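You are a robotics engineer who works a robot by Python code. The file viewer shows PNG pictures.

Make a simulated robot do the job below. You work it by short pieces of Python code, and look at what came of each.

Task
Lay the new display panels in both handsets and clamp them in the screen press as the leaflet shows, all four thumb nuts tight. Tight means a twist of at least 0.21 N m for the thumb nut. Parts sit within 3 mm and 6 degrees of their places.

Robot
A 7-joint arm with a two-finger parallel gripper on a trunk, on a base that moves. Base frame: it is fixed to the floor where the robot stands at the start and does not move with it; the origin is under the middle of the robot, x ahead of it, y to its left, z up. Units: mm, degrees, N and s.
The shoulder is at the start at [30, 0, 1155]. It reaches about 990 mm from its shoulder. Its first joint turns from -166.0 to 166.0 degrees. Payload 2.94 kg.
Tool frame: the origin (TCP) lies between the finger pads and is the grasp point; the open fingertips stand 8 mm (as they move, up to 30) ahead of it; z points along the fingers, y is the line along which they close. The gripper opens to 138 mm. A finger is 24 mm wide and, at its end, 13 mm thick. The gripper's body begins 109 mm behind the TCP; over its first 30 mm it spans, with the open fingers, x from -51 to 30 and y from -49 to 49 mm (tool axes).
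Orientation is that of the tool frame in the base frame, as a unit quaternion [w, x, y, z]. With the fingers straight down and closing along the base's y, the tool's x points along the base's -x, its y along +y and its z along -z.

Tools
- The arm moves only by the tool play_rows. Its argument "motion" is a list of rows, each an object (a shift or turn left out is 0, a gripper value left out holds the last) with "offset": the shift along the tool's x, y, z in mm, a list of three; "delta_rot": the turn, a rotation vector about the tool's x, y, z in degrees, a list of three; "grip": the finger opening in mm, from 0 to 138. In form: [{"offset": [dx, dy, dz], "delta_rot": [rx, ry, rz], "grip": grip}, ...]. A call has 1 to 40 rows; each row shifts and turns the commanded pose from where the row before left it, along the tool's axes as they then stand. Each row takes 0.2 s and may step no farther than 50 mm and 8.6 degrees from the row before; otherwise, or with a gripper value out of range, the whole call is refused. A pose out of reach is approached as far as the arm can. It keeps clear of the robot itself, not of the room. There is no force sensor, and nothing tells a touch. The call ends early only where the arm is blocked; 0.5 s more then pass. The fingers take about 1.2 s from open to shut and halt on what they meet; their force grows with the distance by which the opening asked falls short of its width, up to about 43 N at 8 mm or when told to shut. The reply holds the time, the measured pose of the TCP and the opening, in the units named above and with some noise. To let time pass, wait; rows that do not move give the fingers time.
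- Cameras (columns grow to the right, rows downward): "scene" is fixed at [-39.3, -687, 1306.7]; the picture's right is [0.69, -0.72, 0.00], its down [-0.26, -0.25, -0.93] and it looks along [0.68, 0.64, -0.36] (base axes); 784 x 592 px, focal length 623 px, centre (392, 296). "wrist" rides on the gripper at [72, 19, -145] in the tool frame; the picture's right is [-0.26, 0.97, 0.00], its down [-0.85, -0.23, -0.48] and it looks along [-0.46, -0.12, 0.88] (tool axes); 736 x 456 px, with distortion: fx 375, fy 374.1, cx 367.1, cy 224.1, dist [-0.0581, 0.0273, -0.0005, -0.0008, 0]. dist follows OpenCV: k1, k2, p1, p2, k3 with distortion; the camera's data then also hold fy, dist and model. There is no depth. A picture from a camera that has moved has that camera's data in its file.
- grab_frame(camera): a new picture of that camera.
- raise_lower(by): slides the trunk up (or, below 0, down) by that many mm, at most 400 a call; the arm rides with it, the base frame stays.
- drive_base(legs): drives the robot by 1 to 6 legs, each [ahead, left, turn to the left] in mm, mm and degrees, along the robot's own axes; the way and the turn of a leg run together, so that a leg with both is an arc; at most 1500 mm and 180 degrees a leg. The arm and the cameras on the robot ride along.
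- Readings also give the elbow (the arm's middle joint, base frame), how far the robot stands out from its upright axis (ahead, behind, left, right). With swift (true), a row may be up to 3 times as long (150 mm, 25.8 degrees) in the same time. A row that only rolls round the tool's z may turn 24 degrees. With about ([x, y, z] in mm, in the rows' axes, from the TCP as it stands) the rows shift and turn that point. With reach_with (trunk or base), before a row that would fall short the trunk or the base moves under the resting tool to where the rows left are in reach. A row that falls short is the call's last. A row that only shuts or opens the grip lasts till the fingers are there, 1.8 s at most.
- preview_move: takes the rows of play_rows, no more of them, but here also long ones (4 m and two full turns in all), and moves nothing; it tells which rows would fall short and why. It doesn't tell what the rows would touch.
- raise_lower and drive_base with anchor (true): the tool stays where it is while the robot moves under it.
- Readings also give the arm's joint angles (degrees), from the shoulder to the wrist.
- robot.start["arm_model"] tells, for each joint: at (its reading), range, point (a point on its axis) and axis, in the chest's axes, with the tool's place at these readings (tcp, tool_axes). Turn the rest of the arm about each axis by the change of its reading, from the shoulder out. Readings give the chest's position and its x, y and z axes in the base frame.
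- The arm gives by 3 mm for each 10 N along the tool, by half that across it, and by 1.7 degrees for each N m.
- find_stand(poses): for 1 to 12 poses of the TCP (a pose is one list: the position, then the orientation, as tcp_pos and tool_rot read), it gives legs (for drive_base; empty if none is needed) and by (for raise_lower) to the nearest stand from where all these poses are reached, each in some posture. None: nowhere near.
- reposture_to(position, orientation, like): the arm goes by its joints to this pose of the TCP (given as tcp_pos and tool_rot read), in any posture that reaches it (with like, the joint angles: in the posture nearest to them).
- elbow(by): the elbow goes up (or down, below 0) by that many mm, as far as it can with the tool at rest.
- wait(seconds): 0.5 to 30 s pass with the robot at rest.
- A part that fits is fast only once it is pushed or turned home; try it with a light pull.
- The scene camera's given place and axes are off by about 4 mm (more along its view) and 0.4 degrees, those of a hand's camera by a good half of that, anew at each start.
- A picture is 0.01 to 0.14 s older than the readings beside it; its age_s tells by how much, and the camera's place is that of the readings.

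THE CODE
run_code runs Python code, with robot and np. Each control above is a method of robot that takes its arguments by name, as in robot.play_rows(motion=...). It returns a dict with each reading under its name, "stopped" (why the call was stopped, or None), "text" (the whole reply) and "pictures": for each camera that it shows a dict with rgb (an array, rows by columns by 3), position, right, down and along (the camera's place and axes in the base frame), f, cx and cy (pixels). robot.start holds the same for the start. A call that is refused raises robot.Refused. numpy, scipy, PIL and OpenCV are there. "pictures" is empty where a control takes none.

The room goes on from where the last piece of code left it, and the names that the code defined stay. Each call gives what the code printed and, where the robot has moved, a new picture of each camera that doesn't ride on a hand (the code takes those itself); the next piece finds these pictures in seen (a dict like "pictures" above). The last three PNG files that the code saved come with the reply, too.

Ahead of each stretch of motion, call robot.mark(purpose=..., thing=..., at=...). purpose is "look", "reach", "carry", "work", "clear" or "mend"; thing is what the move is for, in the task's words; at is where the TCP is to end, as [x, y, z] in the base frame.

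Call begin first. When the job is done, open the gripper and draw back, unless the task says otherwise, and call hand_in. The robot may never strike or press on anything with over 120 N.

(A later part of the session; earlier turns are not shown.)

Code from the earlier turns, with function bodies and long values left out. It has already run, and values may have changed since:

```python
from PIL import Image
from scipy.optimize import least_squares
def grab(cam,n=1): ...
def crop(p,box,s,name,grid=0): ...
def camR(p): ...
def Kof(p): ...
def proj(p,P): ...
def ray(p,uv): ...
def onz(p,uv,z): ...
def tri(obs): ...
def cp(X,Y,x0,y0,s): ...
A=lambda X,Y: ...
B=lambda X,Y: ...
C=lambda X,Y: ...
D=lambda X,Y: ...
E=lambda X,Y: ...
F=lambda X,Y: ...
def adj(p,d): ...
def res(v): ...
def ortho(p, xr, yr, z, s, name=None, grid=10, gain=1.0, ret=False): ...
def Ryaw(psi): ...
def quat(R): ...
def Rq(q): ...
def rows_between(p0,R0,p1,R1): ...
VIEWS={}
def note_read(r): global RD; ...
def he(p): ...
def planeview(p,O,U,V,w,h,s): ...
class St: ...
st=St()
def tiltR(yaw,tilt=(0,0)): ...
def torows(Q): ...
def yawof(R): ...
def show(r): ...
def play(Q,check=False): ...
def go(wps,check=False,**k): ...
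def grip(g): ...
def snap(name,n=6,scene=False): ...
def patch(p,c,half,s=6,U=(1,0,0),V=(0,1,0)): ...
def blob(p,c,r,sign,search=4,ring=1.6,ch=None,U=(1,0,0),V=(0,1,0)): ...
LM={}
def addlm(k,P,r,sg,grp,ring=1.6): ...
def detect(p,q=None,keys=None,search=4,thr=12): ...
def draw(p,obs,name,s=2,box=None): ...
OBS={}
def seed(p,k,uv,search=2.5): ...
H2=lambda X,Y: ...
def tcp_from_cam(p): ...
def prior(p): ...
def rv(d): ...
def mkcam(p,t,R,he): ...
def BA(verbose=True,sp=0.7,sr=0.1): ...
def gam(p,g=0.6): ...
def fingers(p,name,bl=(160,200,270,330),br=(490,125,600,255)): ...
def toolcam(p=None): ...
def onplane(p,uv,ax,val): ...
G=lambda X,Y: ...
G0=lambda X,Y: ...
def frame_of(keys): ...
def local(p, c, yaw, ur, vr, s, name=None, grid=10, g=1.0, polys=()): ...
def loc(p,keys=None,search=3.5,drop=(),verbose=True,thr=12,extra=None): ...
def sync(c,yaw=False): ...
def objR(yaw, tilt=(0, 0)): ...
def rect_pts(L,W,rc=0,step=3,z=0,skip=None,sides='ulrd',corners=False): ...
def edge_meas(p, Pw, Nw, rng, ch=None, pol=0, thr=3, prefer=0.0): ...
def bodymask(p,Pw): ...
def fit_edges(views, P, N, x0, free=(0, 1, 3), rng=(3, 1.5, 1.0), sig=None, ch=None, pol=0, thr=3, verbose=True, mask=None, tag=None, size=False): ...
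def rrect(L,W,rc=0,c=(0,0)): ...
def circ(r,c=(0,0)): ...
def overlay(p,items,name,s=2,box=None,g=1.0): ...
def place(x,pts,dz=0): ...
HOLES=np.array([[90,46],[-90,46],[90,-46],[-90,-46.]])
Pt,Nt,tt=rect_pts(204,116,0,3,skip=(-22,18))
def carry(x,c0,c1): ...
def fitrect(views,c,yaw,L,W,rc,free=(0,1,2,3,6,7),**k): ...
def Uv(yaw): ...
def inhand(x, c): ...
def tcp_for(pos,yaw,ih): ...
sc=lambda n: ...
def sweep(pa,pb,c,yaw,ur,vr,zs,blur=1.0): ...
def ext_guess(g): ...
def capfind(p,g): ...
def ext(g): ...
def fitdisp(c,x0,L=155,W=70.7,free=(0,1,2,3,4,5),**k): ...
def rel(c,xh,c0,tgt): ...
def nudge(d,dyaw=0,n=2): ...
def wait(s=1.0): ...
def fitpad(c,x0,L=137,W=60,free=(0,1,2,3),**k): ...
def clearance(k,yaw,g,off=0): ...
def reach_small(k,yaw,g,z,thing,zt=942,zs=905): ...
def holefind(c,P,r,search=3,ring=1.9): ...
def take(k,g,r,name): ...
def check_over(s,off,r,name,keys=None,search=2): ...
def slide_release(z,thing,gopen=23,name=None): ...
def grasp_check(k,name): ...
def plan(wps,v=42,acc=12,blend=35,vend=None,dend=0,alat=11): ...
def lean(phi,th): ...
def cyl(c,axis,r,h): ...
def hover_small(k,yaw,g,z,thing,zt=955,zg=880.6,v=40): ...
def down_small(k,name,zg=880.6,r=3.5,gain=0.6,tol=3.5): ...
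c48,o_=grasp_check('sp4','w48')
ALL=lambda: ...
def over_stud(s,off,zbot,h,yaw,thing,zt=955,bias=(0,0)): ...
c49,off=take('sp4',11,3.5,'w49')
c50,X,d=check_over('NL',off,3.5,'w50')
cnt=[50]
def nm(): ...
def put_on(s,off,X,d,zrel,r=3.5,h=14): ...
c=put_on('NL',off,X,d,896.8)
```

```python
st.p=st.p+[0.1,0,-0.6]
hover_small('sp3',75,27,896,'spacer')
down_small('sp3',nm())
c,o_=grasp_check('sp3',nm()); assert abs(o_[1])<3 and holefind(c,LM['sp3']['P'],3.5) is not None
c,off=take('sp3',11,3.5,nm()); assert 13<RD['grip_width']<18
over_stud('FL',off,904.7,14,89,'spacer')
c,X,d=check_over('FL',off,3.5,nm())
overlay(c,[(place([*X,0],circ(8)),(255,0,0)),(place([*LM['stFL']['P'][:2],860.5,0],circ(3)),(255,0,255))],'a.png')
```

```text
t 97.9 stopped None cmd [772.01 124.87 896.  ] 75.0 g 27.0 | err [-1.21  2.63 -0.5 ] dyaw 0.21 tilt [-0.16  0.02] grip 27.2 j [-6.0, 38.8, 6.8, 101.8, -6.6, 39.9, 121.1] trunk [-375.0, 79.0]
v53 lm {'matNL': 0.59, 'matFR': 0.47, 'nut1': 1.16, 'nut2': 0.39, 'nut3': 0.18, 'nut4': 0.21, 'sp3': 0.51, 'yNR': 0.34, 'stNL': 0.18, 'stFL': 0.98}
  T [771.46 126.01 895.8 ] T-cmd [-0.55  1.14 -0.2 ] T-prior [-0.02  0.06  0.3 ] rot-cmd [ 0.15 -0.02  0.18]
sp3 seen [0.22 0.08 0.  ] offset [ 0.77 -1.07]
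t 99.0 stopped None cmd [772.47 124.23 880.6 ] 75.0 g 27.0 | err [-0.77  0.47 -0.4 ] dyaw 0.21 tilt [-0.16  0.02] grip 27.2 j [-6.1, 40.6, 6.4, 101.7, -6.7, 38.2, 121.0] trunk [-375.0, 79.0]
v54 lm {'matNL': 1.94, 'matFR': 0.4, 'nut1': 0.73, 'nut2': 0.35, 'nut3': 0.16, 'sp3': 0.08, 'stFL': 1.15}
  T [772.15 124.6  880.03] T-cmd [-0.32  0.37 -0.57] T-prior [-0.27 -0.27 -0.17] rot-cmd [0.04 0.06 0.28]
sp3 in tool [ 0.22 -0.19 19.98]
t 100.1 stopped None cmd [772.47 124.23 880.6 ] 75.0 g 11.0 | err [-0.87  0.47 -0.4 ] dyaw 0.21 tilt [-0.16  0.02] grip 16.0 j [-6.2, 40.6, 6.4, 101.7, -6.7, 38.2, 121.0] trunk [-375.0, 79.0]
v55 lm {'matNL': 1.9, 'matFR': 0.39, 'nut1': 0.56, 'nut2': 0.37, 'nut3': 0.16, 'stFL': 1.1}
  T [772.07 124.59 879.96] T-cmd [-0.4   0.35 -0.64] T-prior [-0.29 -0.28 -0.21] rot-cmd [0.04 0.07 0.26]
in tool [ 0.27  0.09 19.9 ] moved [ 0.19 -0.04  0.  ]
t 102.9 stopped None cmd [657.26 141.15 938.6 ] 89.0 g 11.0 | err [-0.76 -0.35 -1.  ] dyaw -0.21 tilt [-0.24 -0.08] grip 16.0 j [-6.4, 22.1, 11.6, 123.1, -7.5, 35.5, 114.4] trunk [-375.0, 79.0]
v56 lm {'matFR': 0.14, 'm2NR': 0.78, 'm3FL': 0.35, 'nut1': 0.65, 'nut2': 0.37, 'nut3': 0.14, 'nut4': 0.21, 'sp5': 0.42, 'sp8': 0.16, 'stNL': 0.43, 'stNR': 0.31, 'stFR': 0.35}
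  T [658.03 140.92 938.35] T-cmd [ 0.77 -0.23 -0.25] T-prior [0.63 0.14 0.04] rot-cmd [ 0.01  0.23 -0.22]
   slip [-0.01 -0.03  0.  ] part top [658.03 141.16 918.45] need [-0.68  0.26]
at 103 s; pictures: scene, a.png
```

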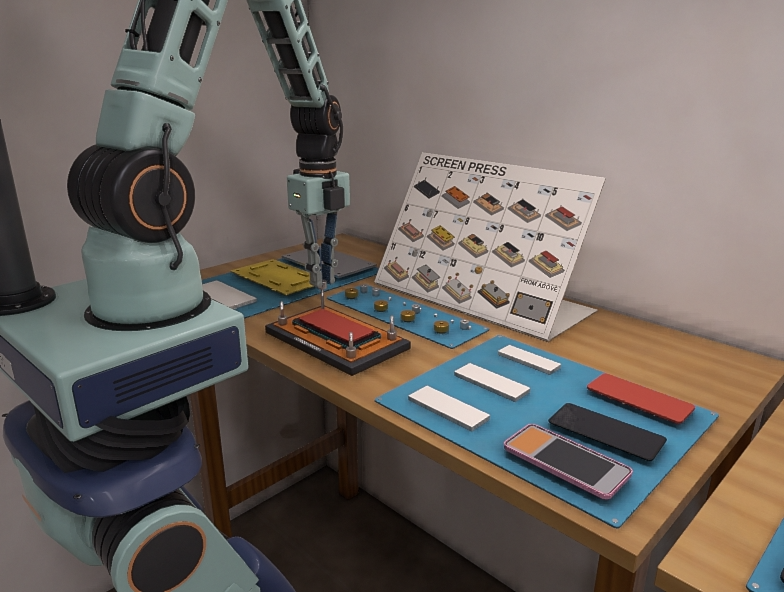

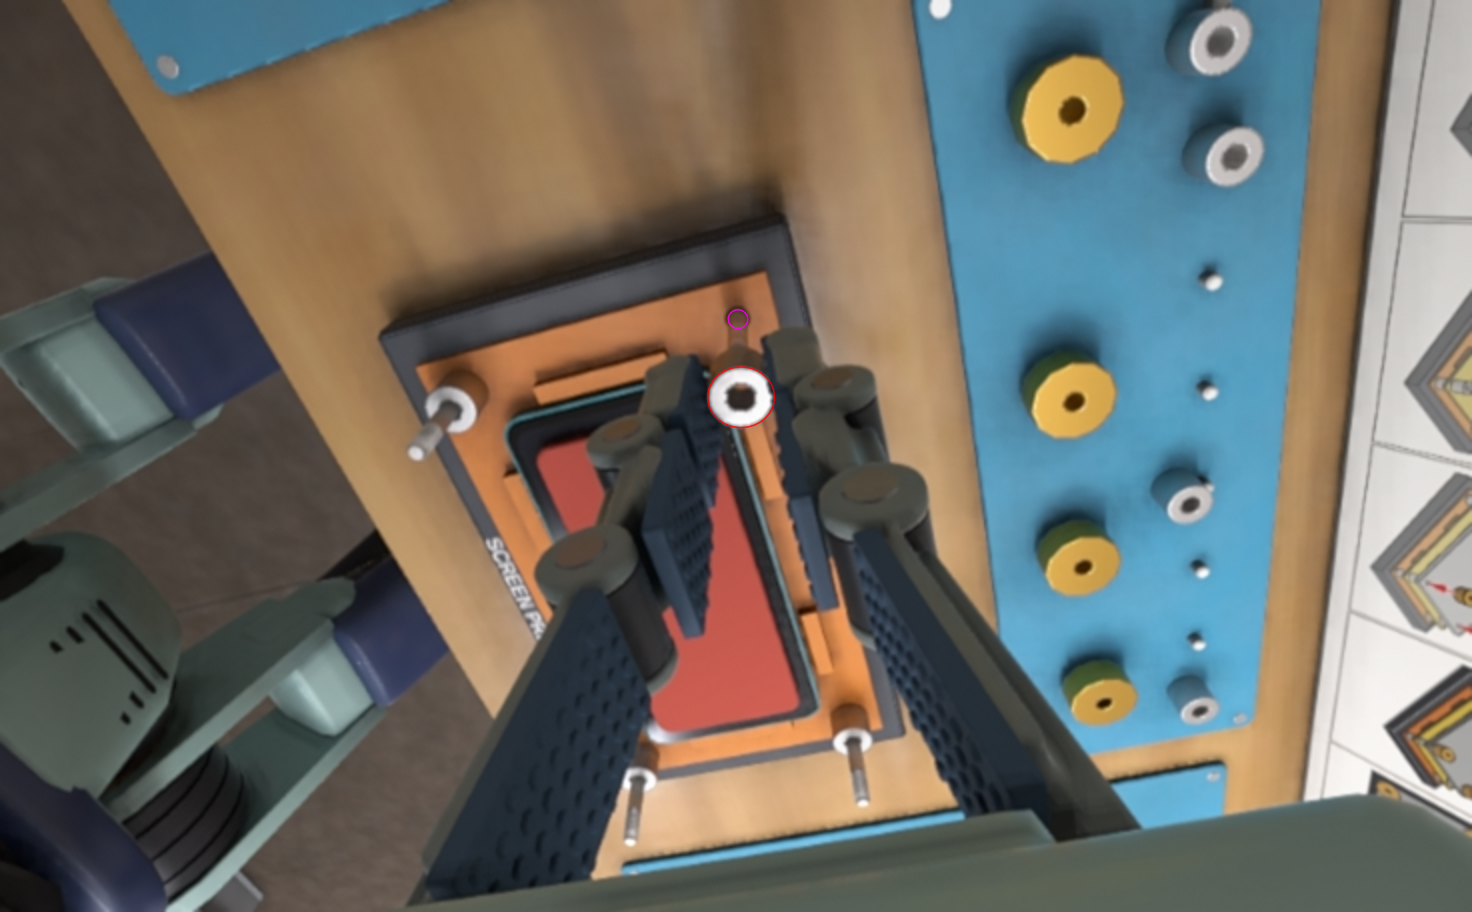

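```python
OBS[c['name']]=c['obs']
c=put_on('FL',off,X,d,896.8); cA=c
overlay(c,[(place([*LM['stFL']['P'][:2],874.5,0],circ(8)),(255,0,0))],'a.png',6,(290,120,450,280))
cy_,yy_=frame_of(['yNL','yNR','yFL','yFR']); p=st.p.copy()
robot.mark(purpose='reach',thing='yellow tray',at=[cy_[0],cy_[1],867.5])
go([dict(p=[p[0],p[1],955],b=18),dict(p=[p[0]+8,p[1]+25,955],g=30,b=15),dict(p=[cy_[0],cy_[1],945],yaw=yy_,g=126,b=35),dict(p=[cy_[0],cy_[1],895])],check=True,v=36,acc=11,vend=8,dend=3)
n=nm(); p_=snap(n,6); c=loc(p_,keys=ALL()); draw(p_,c['obs'],'b.png')
```

```text
t 104.0 stopped None cmd [656.85 141.31 932.46] 89.0 g 11.0 | err [-1.55 -0.21 -1.16] dyaw -0.21 tilt [-0.24 -0.08] grip 16.0 j [-6.7, 22.8, 11.4, 123.5, -7.7, 34.6, 114.7] trunk [-375.0, 79.0]
v57 lm {'matFR': 0.17, 'm2NR': 0.65, 'm3FL': 0.06, 'nut1': 0.65, 'nut2': 0.37, 'nut3': 0.13, 'nut4': 0.31, 'sp5': 0.38, 'sp8': 0.16, 'stNL': 0.43, 'stNR': 0.34, 'stFR': 0.28}
  T [656.7  141.32 932.6 ] T-cmd [-0.15  0.01  0.14] T-prior [0.26 0.36 0.28] rot-cmd [ 0.03  0.29 -0.27]
   slip [-0.01  0.01  0.  ] part top [656.69 141.61 912.69] need [ 0.66 -0.19]
t 105.3 stopped None cmd [656.85 141.31 896.8 ] 89.0 g 11.0 | err [ 0.45  0.59 -0.1 ] dyaw -0.21 tilt [-0.24 -0.08] grip 16.0 j [-8.2, 27.7, 9.7, 123.9, -9.1, 29.3, 116.0] trunk [-375.0, 79.0]
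t 105.9 stopped None cmd [656.85 141.31 896.8 ] 89.0 g 23.0 | err [0.35 0.49 0.  ] dyaw -0.21 tilt [-0.24 -0.08] grip 23.1 j [-8.3, 27.7, 9.7, 123.9, -9.2, 29.3, 116.0] trunk [-375.0, 79.0]
v58 lm {'matFR': 0.57, 'm2NR': 0.61, 'nut1': 0.57, 'nut2': 0.56, 'nut3': 0.13, 'nut4': 0.14, 'sp5': 0.4, 'sp8': 0.09, 'stNL': 0.62, 'stFL': 0.34}
  T [657.51 142.02 897.22] T-cmd [0.66 0.71 0.42] T-prior [0.21 0.63 0.75] rot-cmd [-0.08  0.33 -0.26]
t 109.4 stopped None cmd [725.73 365.1  895.  ] 88.89 g 126.0 | err [ 0.77 -0.1   0.5 ] dyaw -0.03 tilt [0.08 0.08] grip 126.3 j [-29.0, 46.1, 12.0, 87.9, -11.7, 47.2, 136.4] trunk [-375.0, 79.0]
v59 lm {'matNL': 0.15, 'matFL': 0.24, 'm2FR': 0.48, 'yNR': 0.12, 'yNL': 0.14, 'yFR': 0.09, 'lNR': 0.17, 'lFR': 0.42}
  T [726.45 366.29 895.41] T-cmd [0.72 1.19 0.41] T-prior [ 0.24  0.66 -0.19] rot-cmd [0.13 0.04 0.04]
at 109 s; pictures: scene, a.png, b.png
```

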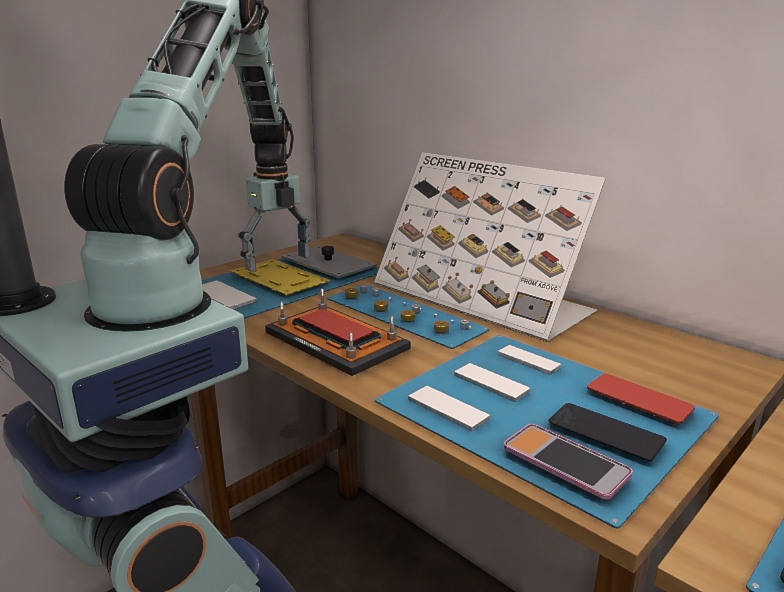

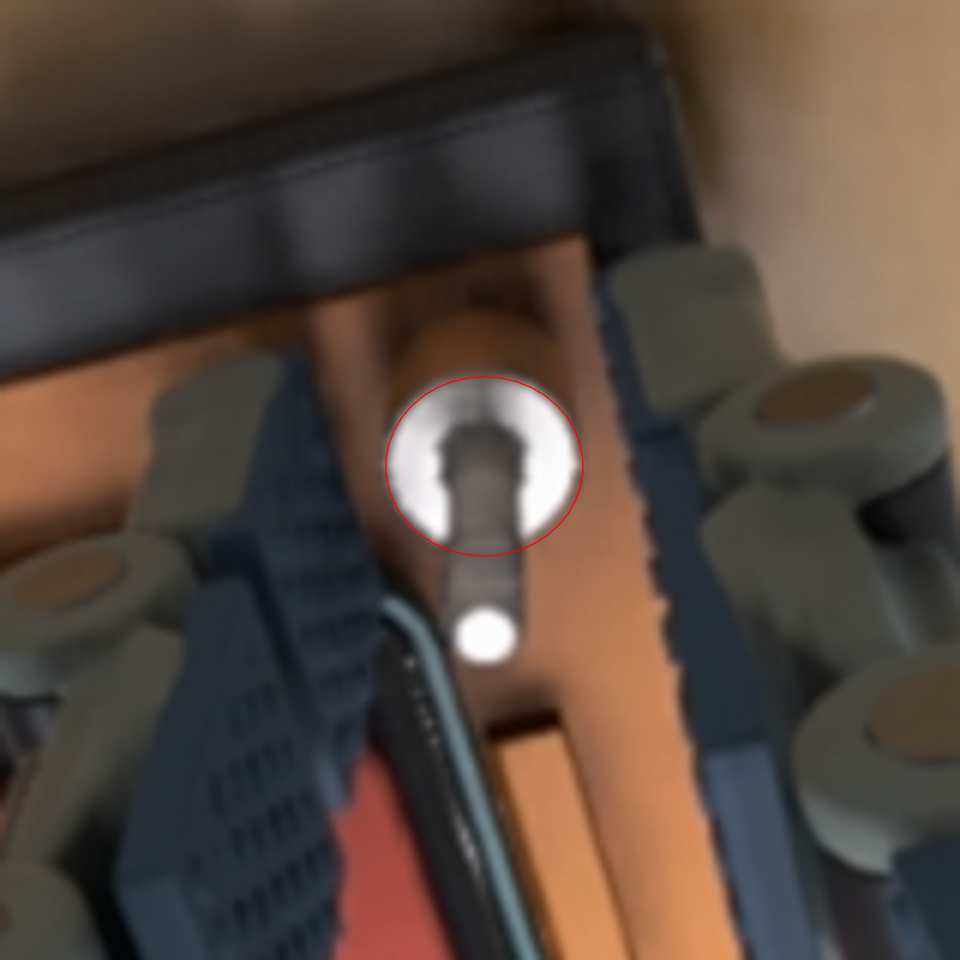

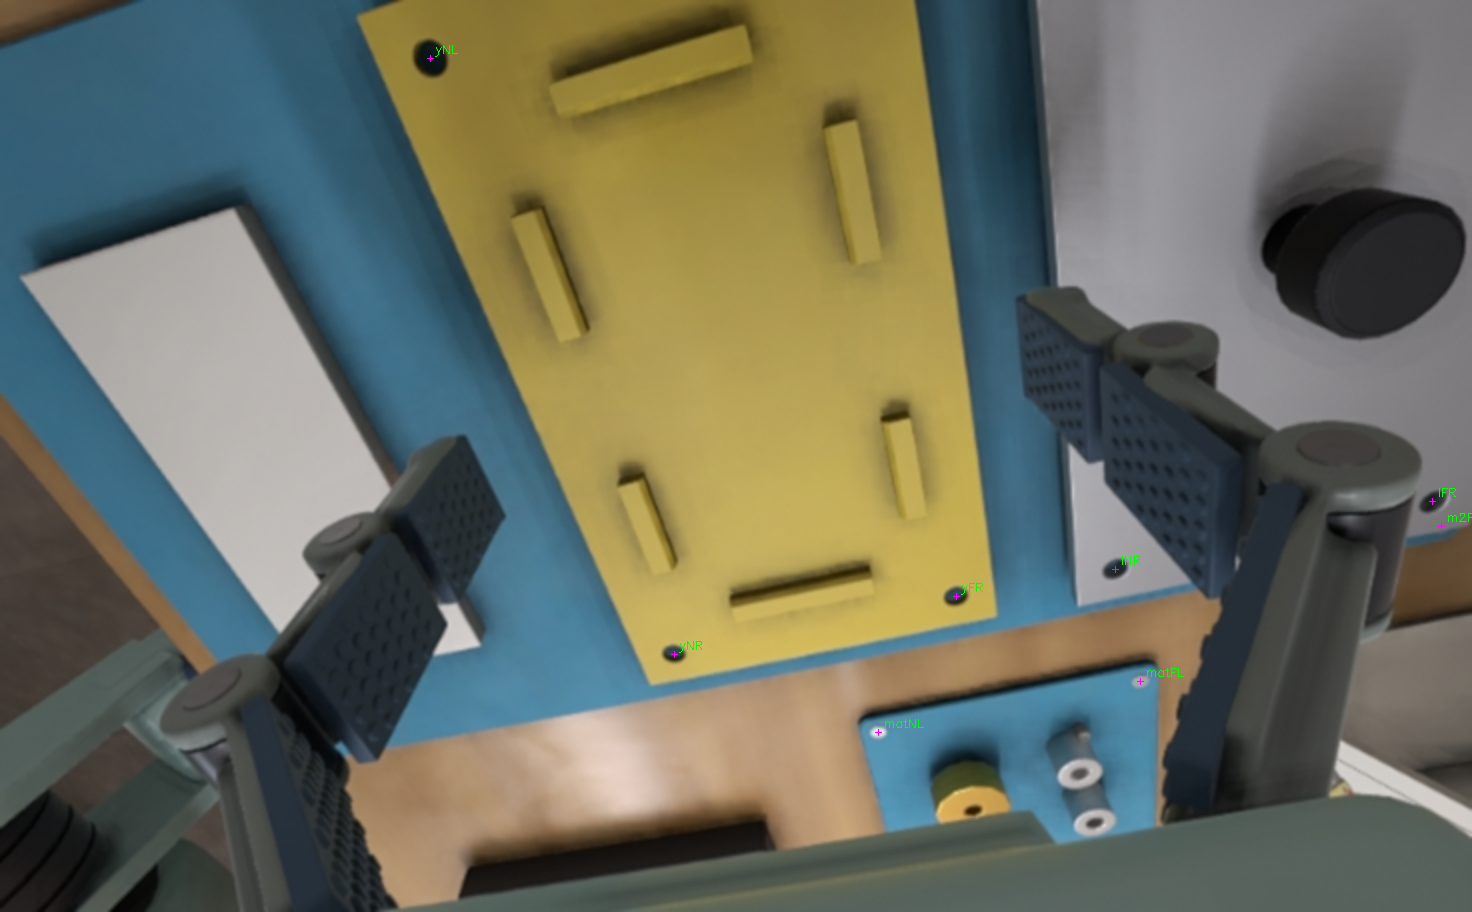

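```python
OBS[n]={k:v for k,v in c['obs'].items() if k!='m2FR'}
def fit_holes(c,x0,r=3.6,free=(0,1,2,3)):
    ob=[]
    for h in HOLES:
        b=blob(c,place(x0,[h])[0],r,-1,3,1.8)
        if b and b[1]>15: ob.append((h,b[0]))
    x=np.r_[x0,np.zeros(8-len(x0))]; free=list(free)
    def f(v):
        y=x.copy(); y[free]=v; return (proj(c,place(y,[h for h,_ in ob]))-np.array([u for _,u in ob])).ravel()
    o_=least_squares(f,x[free]); x[free]=o_.x; print('holes',len(ob),x[:4],'res',o_.fun); return x
go([dict(p=[cy_[0]-0.4,cy_[1]-0.7,867.2])],v=10,acc=6,vend=5,dend=4)
grip(110); assert 113<RD['grip_width']<119
for k in ['yNL','yNR','yFL','yFR']: LM[k]['gone']=True
n=nm(); cy1=loc(snap(n,6),keys=ALL())
xy=fit_holes(cy1,[*cy_,yy_]); ih=inhand(xy,cy1); print(ih)
cs,ys=frame_of(['stNL','stNR','stFL','stFR'])
tg,ty=tcp_for([cs[0]-0.4,cs[1]-0.3,908.0],ys,ih); p=st.p.copy()
robot.mark(purpose='carry',thing='yellow tray',at=list(tg))
go([dict(p=[p[0],p[1],948],b=40),dict(p=[tg[0],tg[1],948],yaw=ty,b=20),dict(p=tg)],check=True,v=40,acc=11,vend=4,dend=5)
n=nm(); c=loc(snap(n,8,True),keys=[k for k in ALL() if k[:2]!='st']); x,d,dy=rel(c,xy,cy1,[*cs,ys])
its=[(place(x,rrect(204,116)),(0,255,0))]+[(place(x,circ(3.7,h)),(0,255,0)) for h in HOLES]+[(place([*LM['st'+k]['P'],0],circ(2)),(255,0,255)) for k in ['NL','NR','FL','FR']]
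overlay(c,its,'a.png'); overlay(c,its,'b.png',10,(150,0,230,60))
```

```text
t 110.7 stopped None cmd [725.33 364.4  867.2 ] 88.89 g 126.0 | err [-0.13  0.9   0.1 ] dyaw 0.13 tilt [0.08 0.08] grip 126.3 j [-29.4, 49.0, 11.2, 87.8, -12.0, 44.4, 136.4] trunk [-375.0, 79.0]
t 111.7 stopped None cmd [725.33 364.4  867.2 ] 88.89 g 110.0 | err [-0.13  0.9   0.3 ] dyaw 0.13 tilt [ 0.16 -0.  ] grip 116.0 j [-29.5, 48.9, 11.1, 87.9, -12.1, 44.3, 136.5] trunk [-375.0, 79.0]
v60 lm {'matNL': 0.24, 'm2NR': 0.17, 'lNR': 0.12}
  T [727.21 365.34 867.3 ] T-cmd [1.89 0.94 0.1 ] T-prior [ 1.3   0.12 -0.26] rot-cmd [ 0.07 -0.05  0.18]
holes 3 [727.18 364.74 856.74  89.01] res [-0.01 -0.02  0.07  0.02 -0.06  0.01]
(array([-0.61, -0.03, 10.56]), np.float64(-0.05771808606959894))
t 115.8 stopped None cmd [609.32  52.62 918.56] 88.94 g 110.0 | err [-0.12  0.98 -0.06] dyaw 0.08 tilt [ 0.16 -0.  ] grip 116.0 j [5.0, 18.0, 10.3, 135.6, -7.0, 26.7, 101.9] trunk [-375.0, 79.0]
v61 lm {'matNR': 0.1, 'matFR': 0.04, 'm3NL': 0.05, 'm3FL': 0.22, 'nut2': 0.05, 'nut3': 0.06, 'sp5': 0.07, 'sp8': 0.11}
  T [609.26  54.13 918.25] T-cmd [-0.05  1.51 -0.31] T-prior [-0.2   0.51 -0.4 ] rot-cmd [ 0.04 -0.03  0.06]
   part [609.22  53.53 907.69  88.95  -0.03   0.02] need [ 0.45 -1.22] dyaw -0.06
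at 116 s; pictures: scene, a.png, b.png
```

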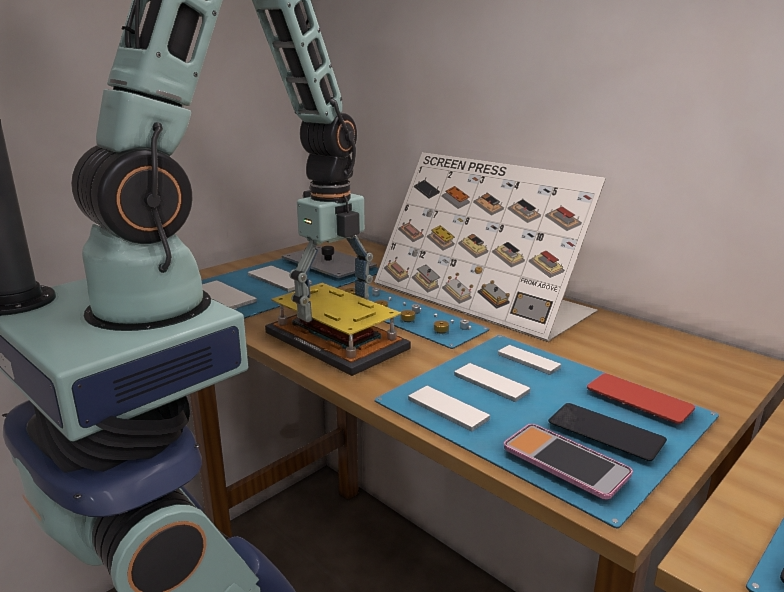

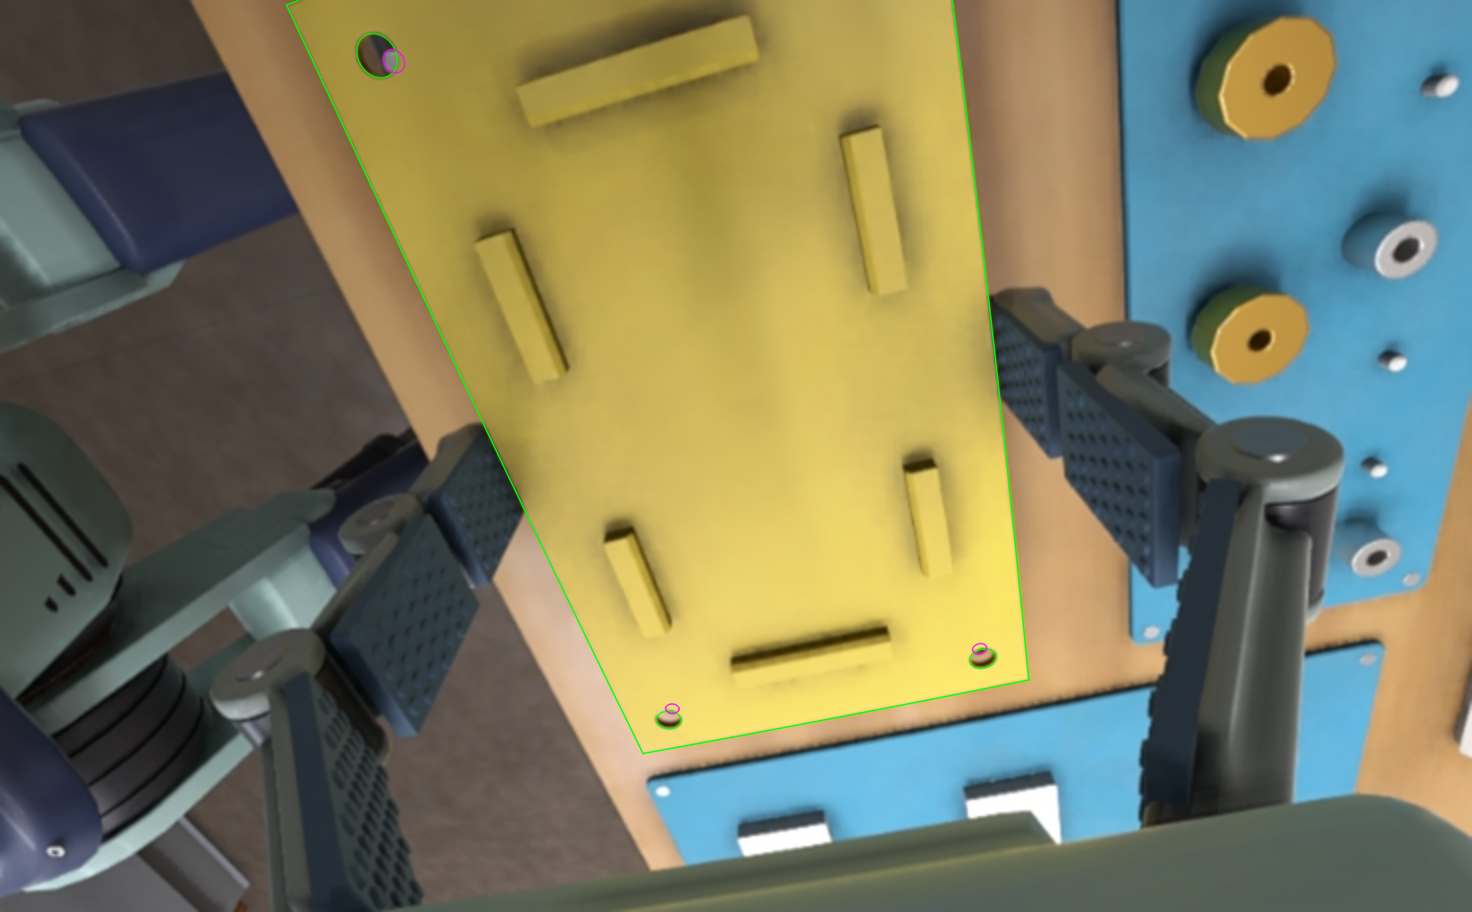

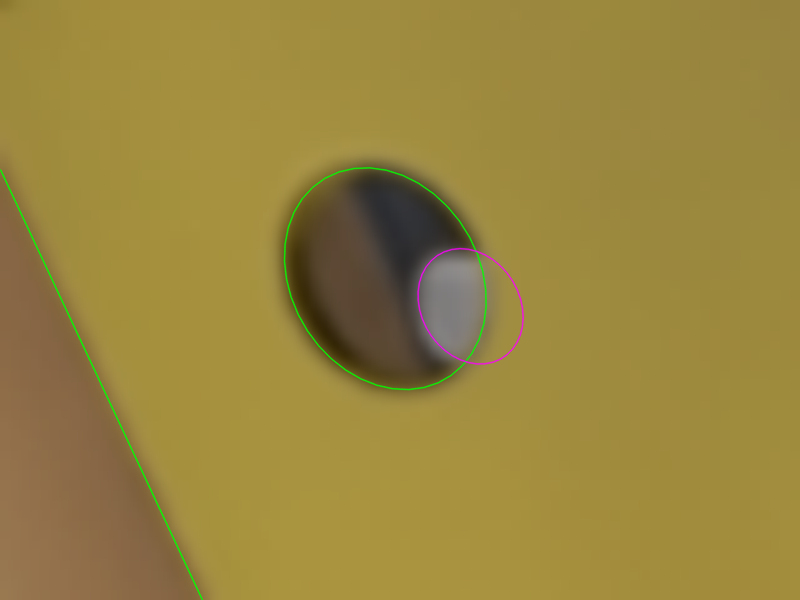

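```python
p=st.p.copy()
play([[p[0]+0.3,p[1]-0.9,p[2]-dz,st.yaw,st.g,0,0] for dz in (0.6,2,4,6,8)])
n=nm(); c=loc(snap(n,6),keys=ALL()); x,d,dy=rel(c,xy,cy1,[*cs,ys])
assert x[2]<900.8 and np.hypot(*d)<1.2
tg=st.p+[0.5*d[0],0.5*d[1],0]; tg[2]=877+ih[0][2]-0.3
go([dict(p=tg)],v=9,acc=6,vend=3,dend=3)
n=nm(); c=loc(snap(n,6,True),keys=ALL()); x,d,dy=rel(c,xy,cy1,[*cs,ys])
overlay(c,[(place(x,rrect(204,116)),(0,255,0))],'a.png'); overlay(sc(n),[],'c.png',10,(260,280,415,380),g=0.6)
```

```text
t 117.0 stopped None cmd [609.62  51.72 910.56] 88.94 g 110.0 | err [ 0.08  1.48 -1.16] dyaw -0.08 tilt [0.08 0.08] grip 116.0 j [4.7, 19.3, 9.8, 135.8, -7.5, 25.3, 102.3] trunk [-375.0, 79.0]
v62 lm {'matNR': 1.55, 'matFR': 0.14, 'm3NL': 0.13, 'm3FL': 0.39, 'nut2': 0.1, 'nut3': 0.06, 'sp5': 0.06, 'sp8': 0.14, 'stNL': 0.08, 'stNR': 0.15, 'stFR': 0.19}
  T [609.42  53.36 910.32] T-cmd [-0.19  1.64 -0.24] T-prior [-0.19  0.47  0.04] rot-cmd [ 0.04  0.05 -0.01]
   part [609.37  52.76 899.76  88.87  -0.03   0.1 ] need [ 0.3  -0.45] dyaw 0.01
t 118.2 stopped None cmd [609.77  51.49 887.26] 88.94 g 110.0 | err [0.23 1.31 7.54] dyaw -0.08 tilt [ 0.16 -0.  ] grip 116.0 j [3.7, 22.2, 8.6, 135.6, -8.4, 22.6, 103.1] trunk [-375.0, 79.0]
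v63 lm {'matFR': 0.08, 'm3NL': 0.07, 'm3FL': 0.08, 'nut2': 0.15, 'nut3': 0.02, 'sp8': 0.08, 'stNL': 0.15, 'stNR': 0.11, 'stFR': 0.09}
  T [610.43  52.93 894.95] T-cmd [0.66 1.43 7.7 ] T-prior [0.26 0.69 2.77] rot-cmd [ 0.03 -0.04 -0.07]
   part [610.39  52.32 884.4   88.81  -0.04   0.  ] need [-0.72 -0.01] dyaw 0.07
at 118 s; pictures: scene, a.png, c.png
```

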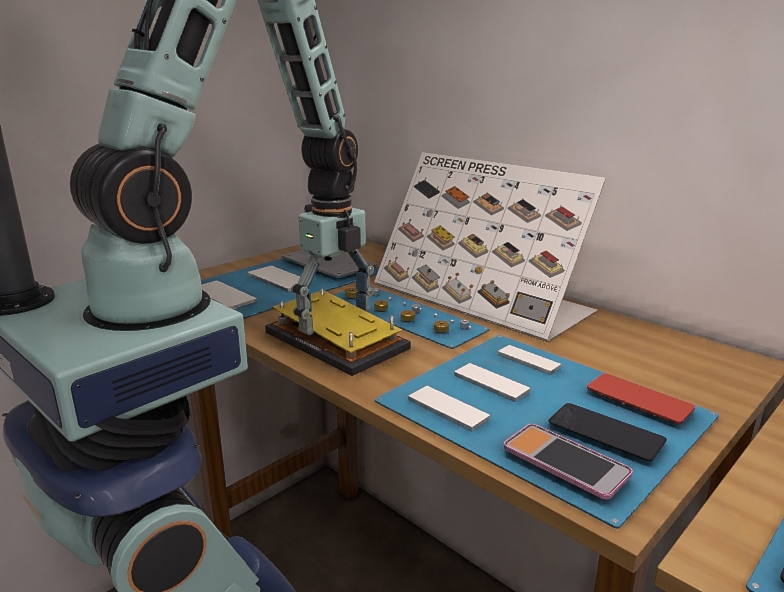

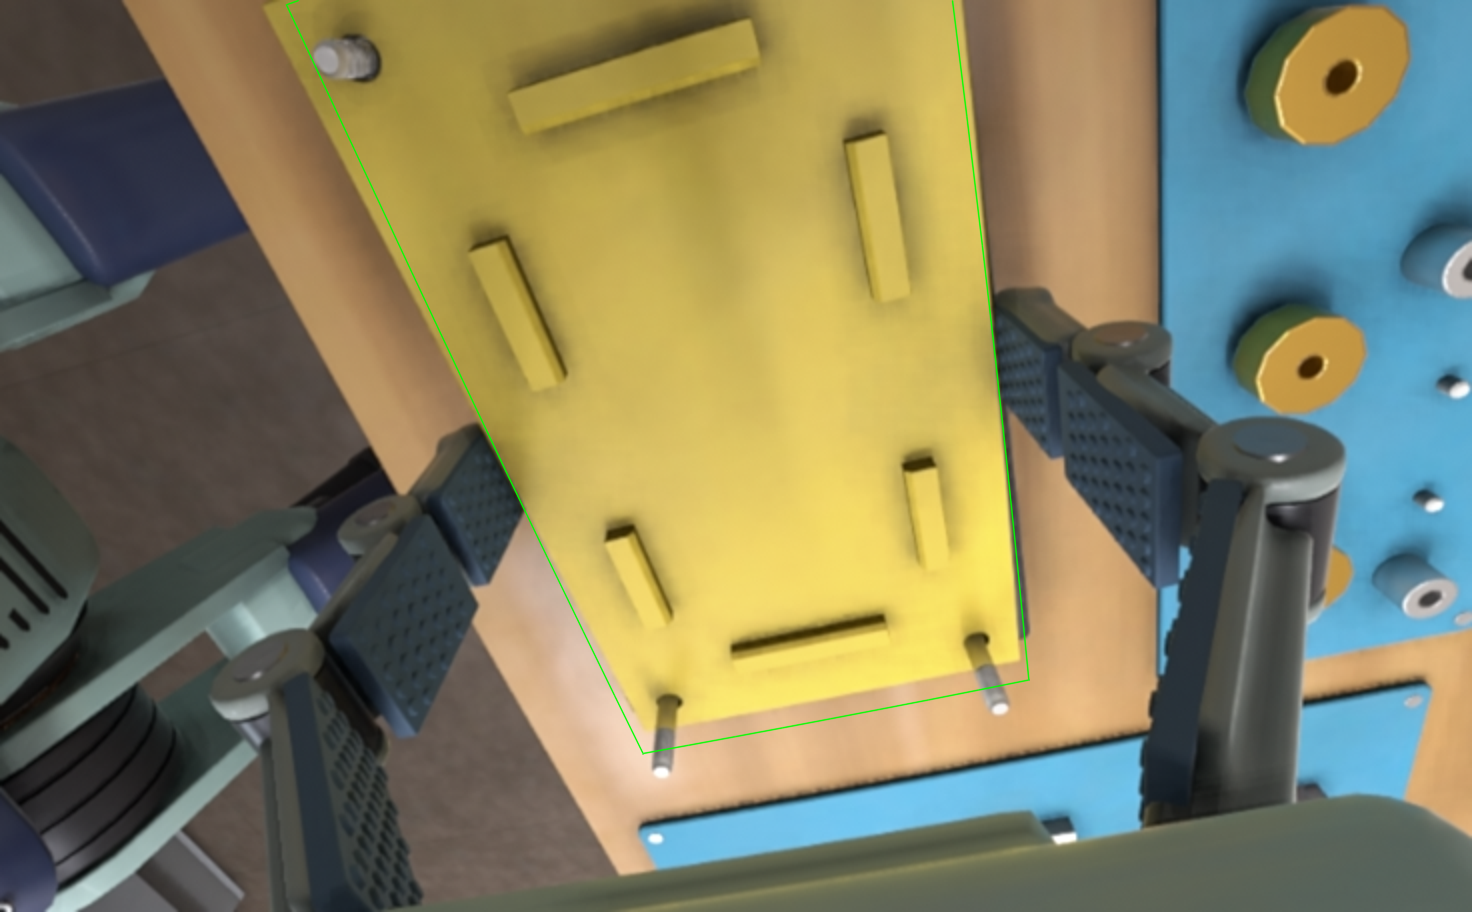

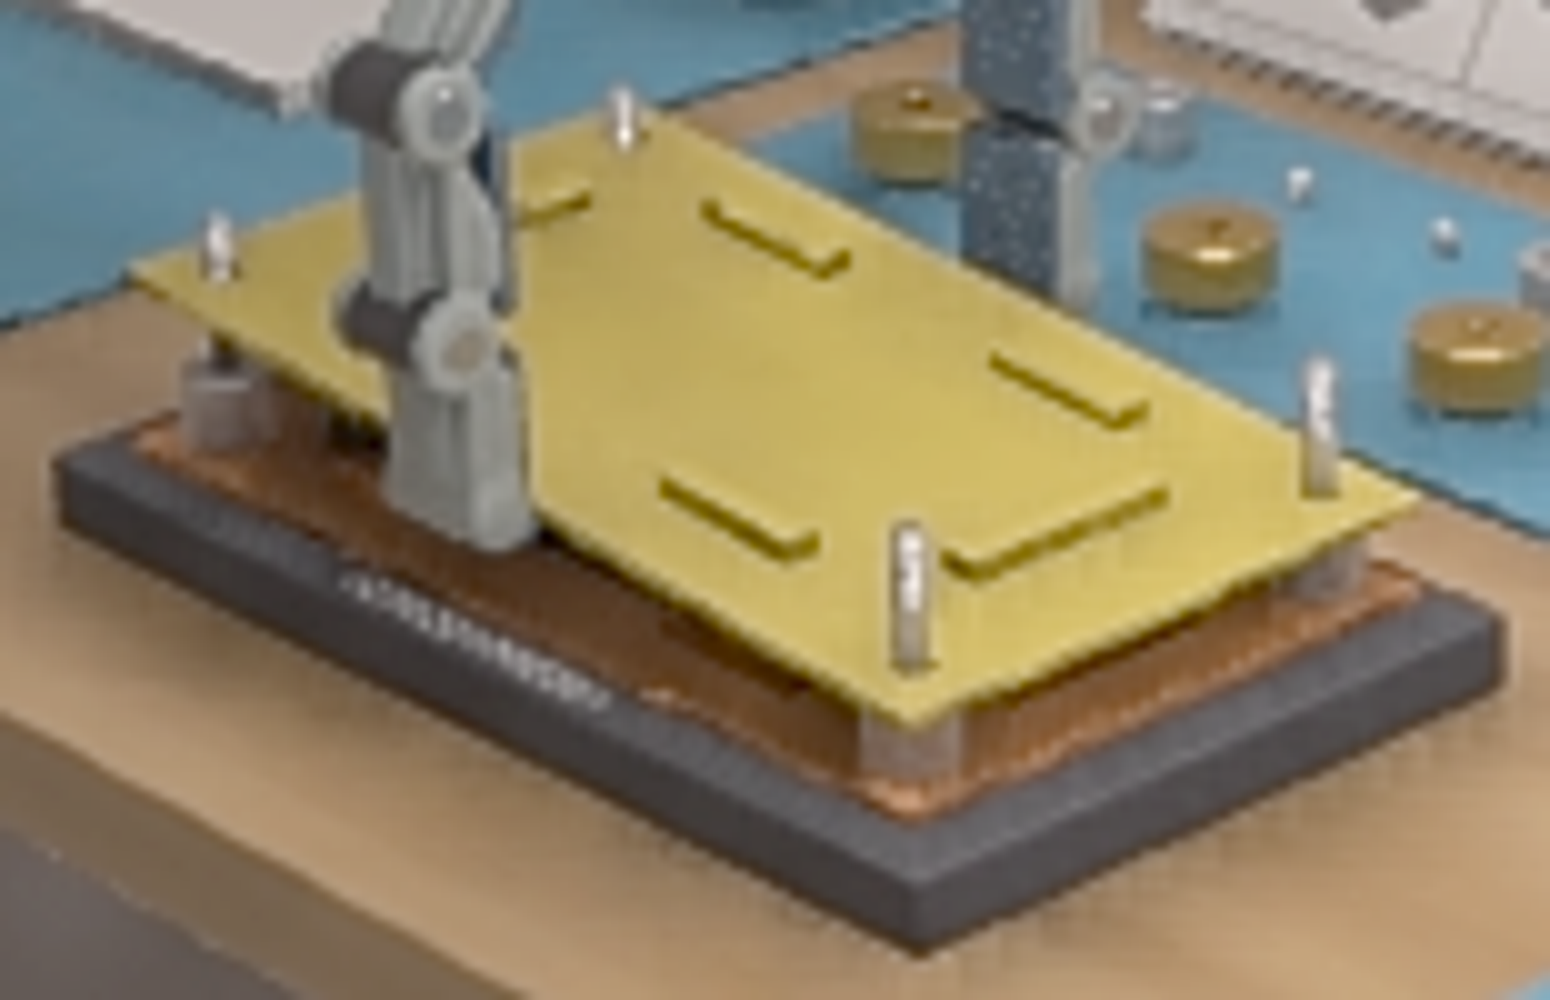

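```python
xt=fit_edges([c],Pt,Nt,[610.3,52.3,884,88.8,4,0],free=(0,1,2,3,4,5),rng=(5,3,1.5,1),sig=[3,3,5,2,5,3,1,1],ch=(0.5,0.5,-1),pol=-1,thr=10,tag=tt)
robot.mark(purpose='mend',thing='yellow tray',at=[609.8,51.5,894])
nudge([0,0,6.5],0,3)
n=nm(); c=loc(snap(n,8,True),keys=ALL())
xt=fit_edges([c],Pt,Nt,xt[:6],free=(0,1,2,3,4,5),rng=(3,1.5,1),sig=[3,3,5,2,5,3,1,1],ch=(0.5,0.5,-1),pol=-1,thr=10,tag=tt)
for k,h in zip(['NL','NR','FL','FR'],HOLES): print(k,place(xt,[h])[0],place(xt,[h])[0][:2]-LM['st'+k]['P'][:2])
its=[(place(xt,rrect(204,116)),(255,0,0))]+[(place(xt,circ(3.7,h)),(255,0,0)) for h in HOLES]
Image.fromarray(np.hstack([overlay(c,its,None,10,b) for b in [(150,5,200,55),(310,340,360,390),(465,310,515,360)]])).save('b.png')
overlay(c,its,'a.png')
```

```text
fit [610.42  52.28 884.84  88.84   4.57  -0.22   0.     0.  ] inl 153/156 med|r| 0.10 d:54/57 l:55/55 r:44/44
t 119.0 stopped None cmd [609.77  51.49 893.76] 88.94 g 110.0 | err [-0.57  0.61  1.74] dyaw -0.08 tilt [ 0.16 -0.  ] grip 116.0 j [3.5, 21.8, 8.4, 135.9, -8.5, 22.6, 103.2] trunk [-375.0, 79.0]
v64 lm {'matFR': 0.16, 'm3NL': 0.06, 'm3FL': 0.14, 'nut2': 0.06, 'nut3': 0.02, 'sp8': 0.13, 'stNL': 0.06, 'stNR': 0.1, 'stFR': 0.14}
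  T [610.17  52.24 894.92] T-cmd [0.4  0.74 1.16] T-prior [ 0.45  0.23 -0.18] rot-cmd [-0.09 -0.04 -0.03]
fit [610.21  51.54 884.75  88.89   4.55  -0.16   0.     0.  ] inl 151/153 med|r| 0.09 d:52/54 l:55/55 r:44/44
NL [565.94 142.13 891.84] [ 0.46 -1.03]
NR [562.49 -37.27 877.55] [ 0.56 -0.54]
FL [657.92 140.35 891.95] [ 0.57 -1.07]
FR [654.47 -39.05 877.66] [ 0.56 -0.43]
at 119 s; pictures: scene, b.png, a.png
```

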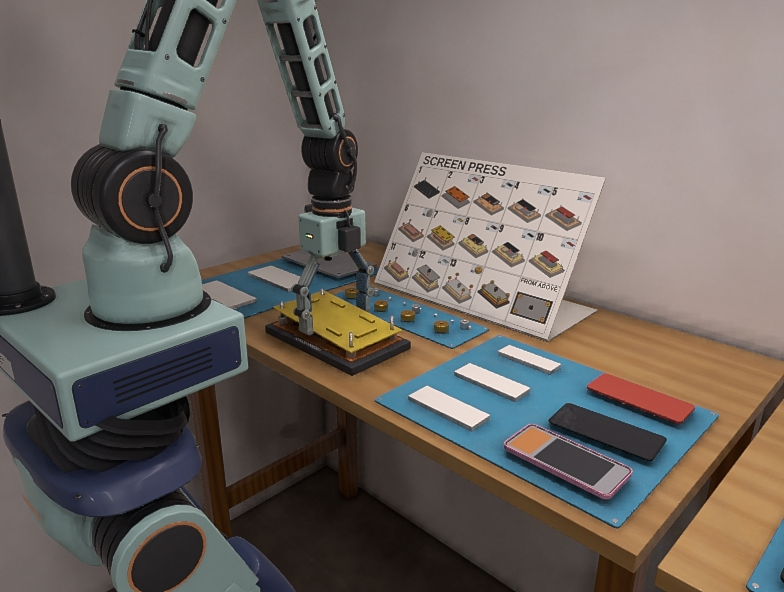

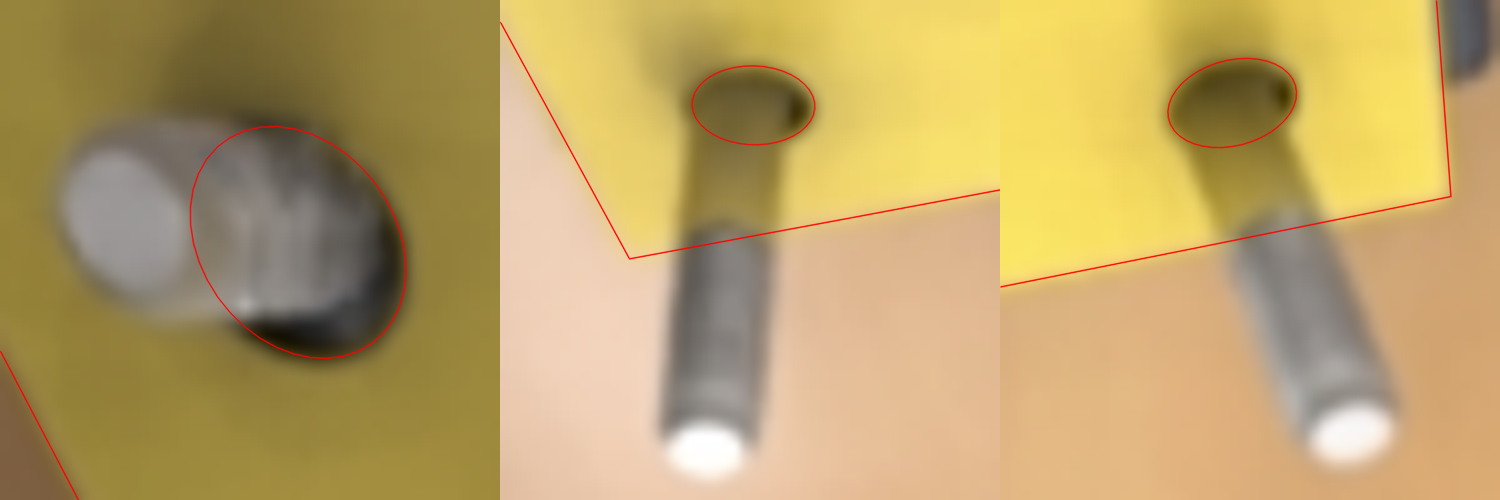

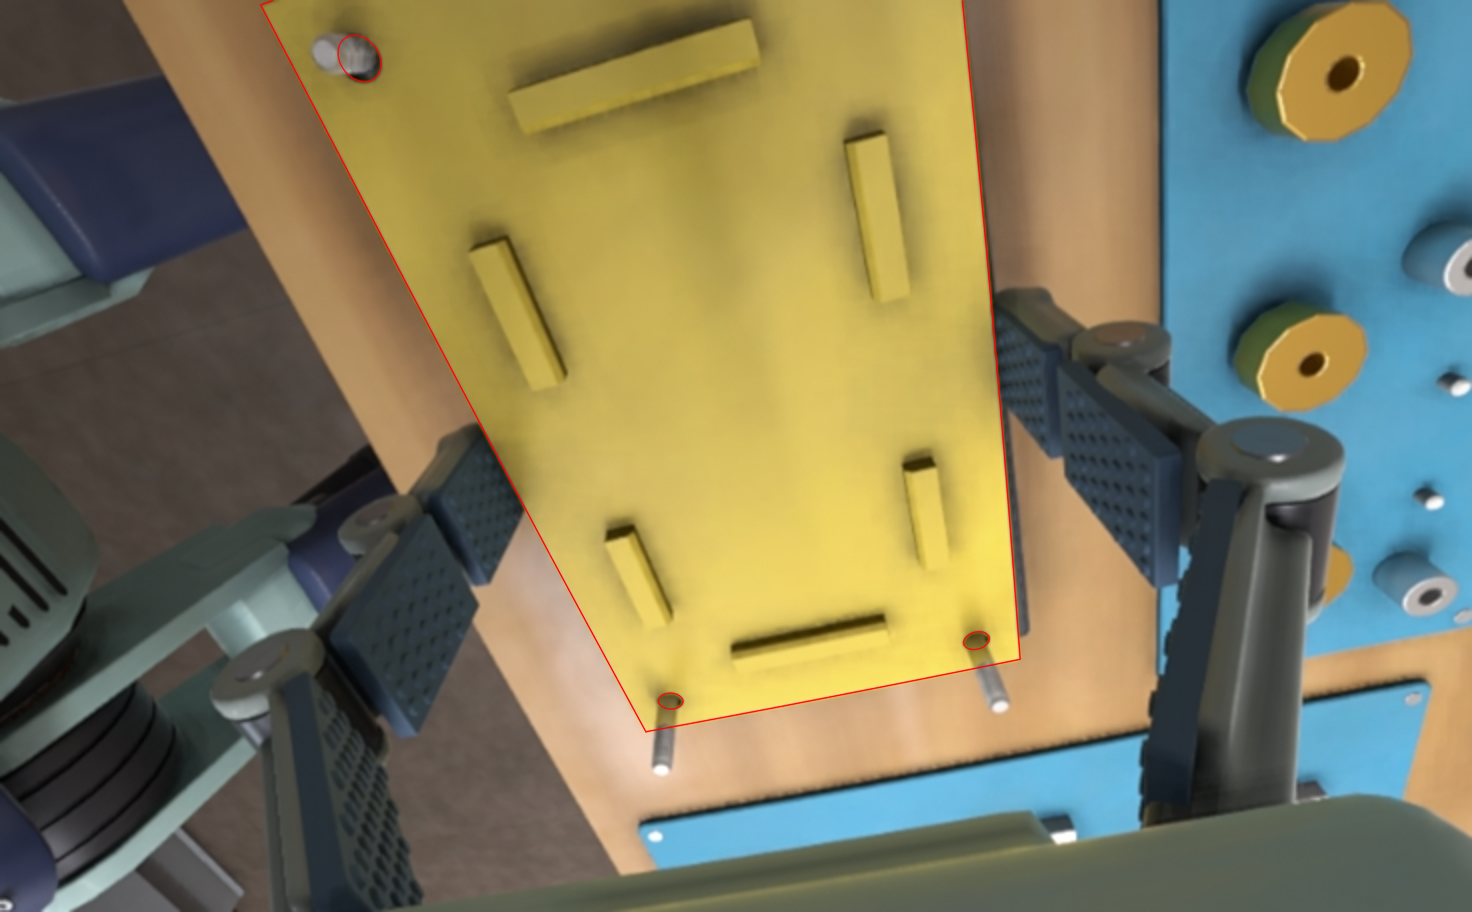

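```python
def tray_state(xt,name=None,ch=(0.5,0.5,-1),pol=-1):
    n=name or nm(); c=loc(snap(n,8,True),keys=ALL())
    xt=fit_edges([c],Pt,Nt,xt[:6],free=(0,1,2,3,4,5),rng=(5,3,1.5,1),sig=[3,3,5,2,5,3,1,1],ch=ch,pol=pol,thr=10,tag=tt)
    for k,h in zip(['NL','NR','FL','FR'],HOLES): print(k,round(place(xt,[h])[0][2],2),place(xt,[h])[0][:2]-LM['st'+k]['P'][:2])
    return c,xt
nudge([-0.6,0.9,1.3],0,2)
c,xt=tray_state(xt)
```

```text
t 119.6 stopped None cmd [609.17  52.39 895.06] 88.94 g 110.0 | err [-0.77  0.51 -1.06] dyaw -0.08 tilt [0.08 0.08] grip 116.0 j [3.6, 21.8, 8.6, 136.0, -8.3, 22.7, 103.0] trunk [-375.0, 79.0]
v65 lm {'m3NL': 0.09, 'm3FL': 0.09, 'nut2': 0.08, 'nut3': 0.08, 'sp8': 0.14, 'stNL': 0.13, 'stNR': 0.11, 'stFR': 0.06}
  T [609.13  53.03 895.3 ] T-cmd [-0.04  0.64  0.25] T-prior [0.15 0.23 0.72] rot-cmd [ 0.02  0.08 -0.04]
fit [609.17  52.31 885.17  88.85   4.7   -0.02   0.     0.  ] inl 152/154 med|r| 0.12 d:53/55 l:55/55 r:44/44
NL 892.61 [-0.49 -0.25]
NR 877.85 [-0.56  0.29]
FL 892.49 [-0.38 -0.35]
FR 877.73 [-0.56  0.33]
at 120 s; pictures: scene
```

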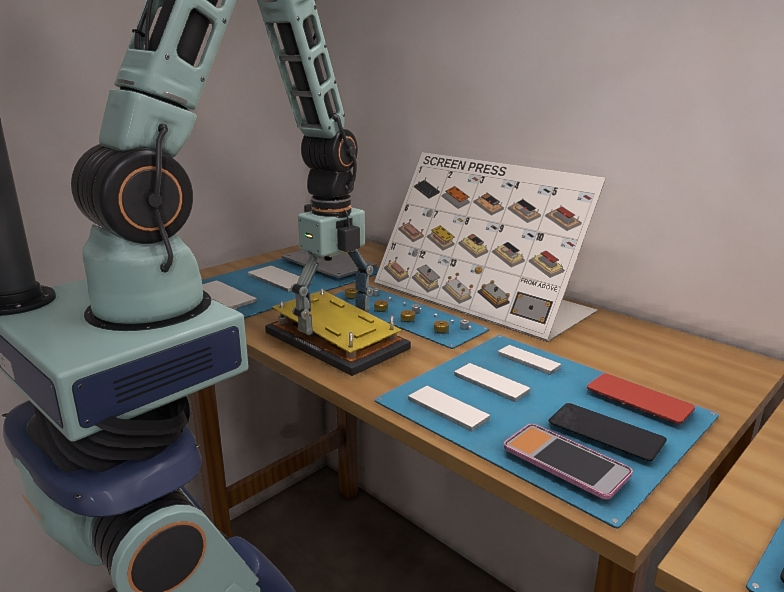

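```python
nudge([0.25,0.2,-4.0],0,3)
c,xt=tray_state(xt)
```

```text
t 120.5 stopped None cmd [609.42  52.59 891.06] 88.94 g 110.0 | err [-0.72  0.81  0.44] dyaw -0.08 tilt [ 0.08 -0.57] grip 116.0 j [2.2, 22.2, 7.6, 136.0, -9.1, 22.3, 104.3] trunk [-375.0, 79.0]
v66 lm {'m3NL': 0.07, 'm3FL': 0.23, 'nut2': 0.1, 'nut3': 0.05, 'sp8': 0.19, 'stNL': 0.11, 'stNR': 0.14, 'stFR': 0.17}
  T [609.25  53.31 893.05] T-cmd [-0.16  0.72  1.99] T-prior [-0.03  0.3   0.96] rot-cmd [-0.58  0.01 -0.04]
fit [609.3   52.56 882.87  88.85   3.39  -0.13   0.     0.  ] inl 155/156 med|r| 0.09 d:56/57 l:55/55 r:44/44
NL 888.15 [-0.37  0.14]
NR 877.49 [-0.43  0.39]
FL 888.25 [-0.26  0.03]
FR 877.59 [-0.43  0.42]
at 121 s; pictures: scene
```

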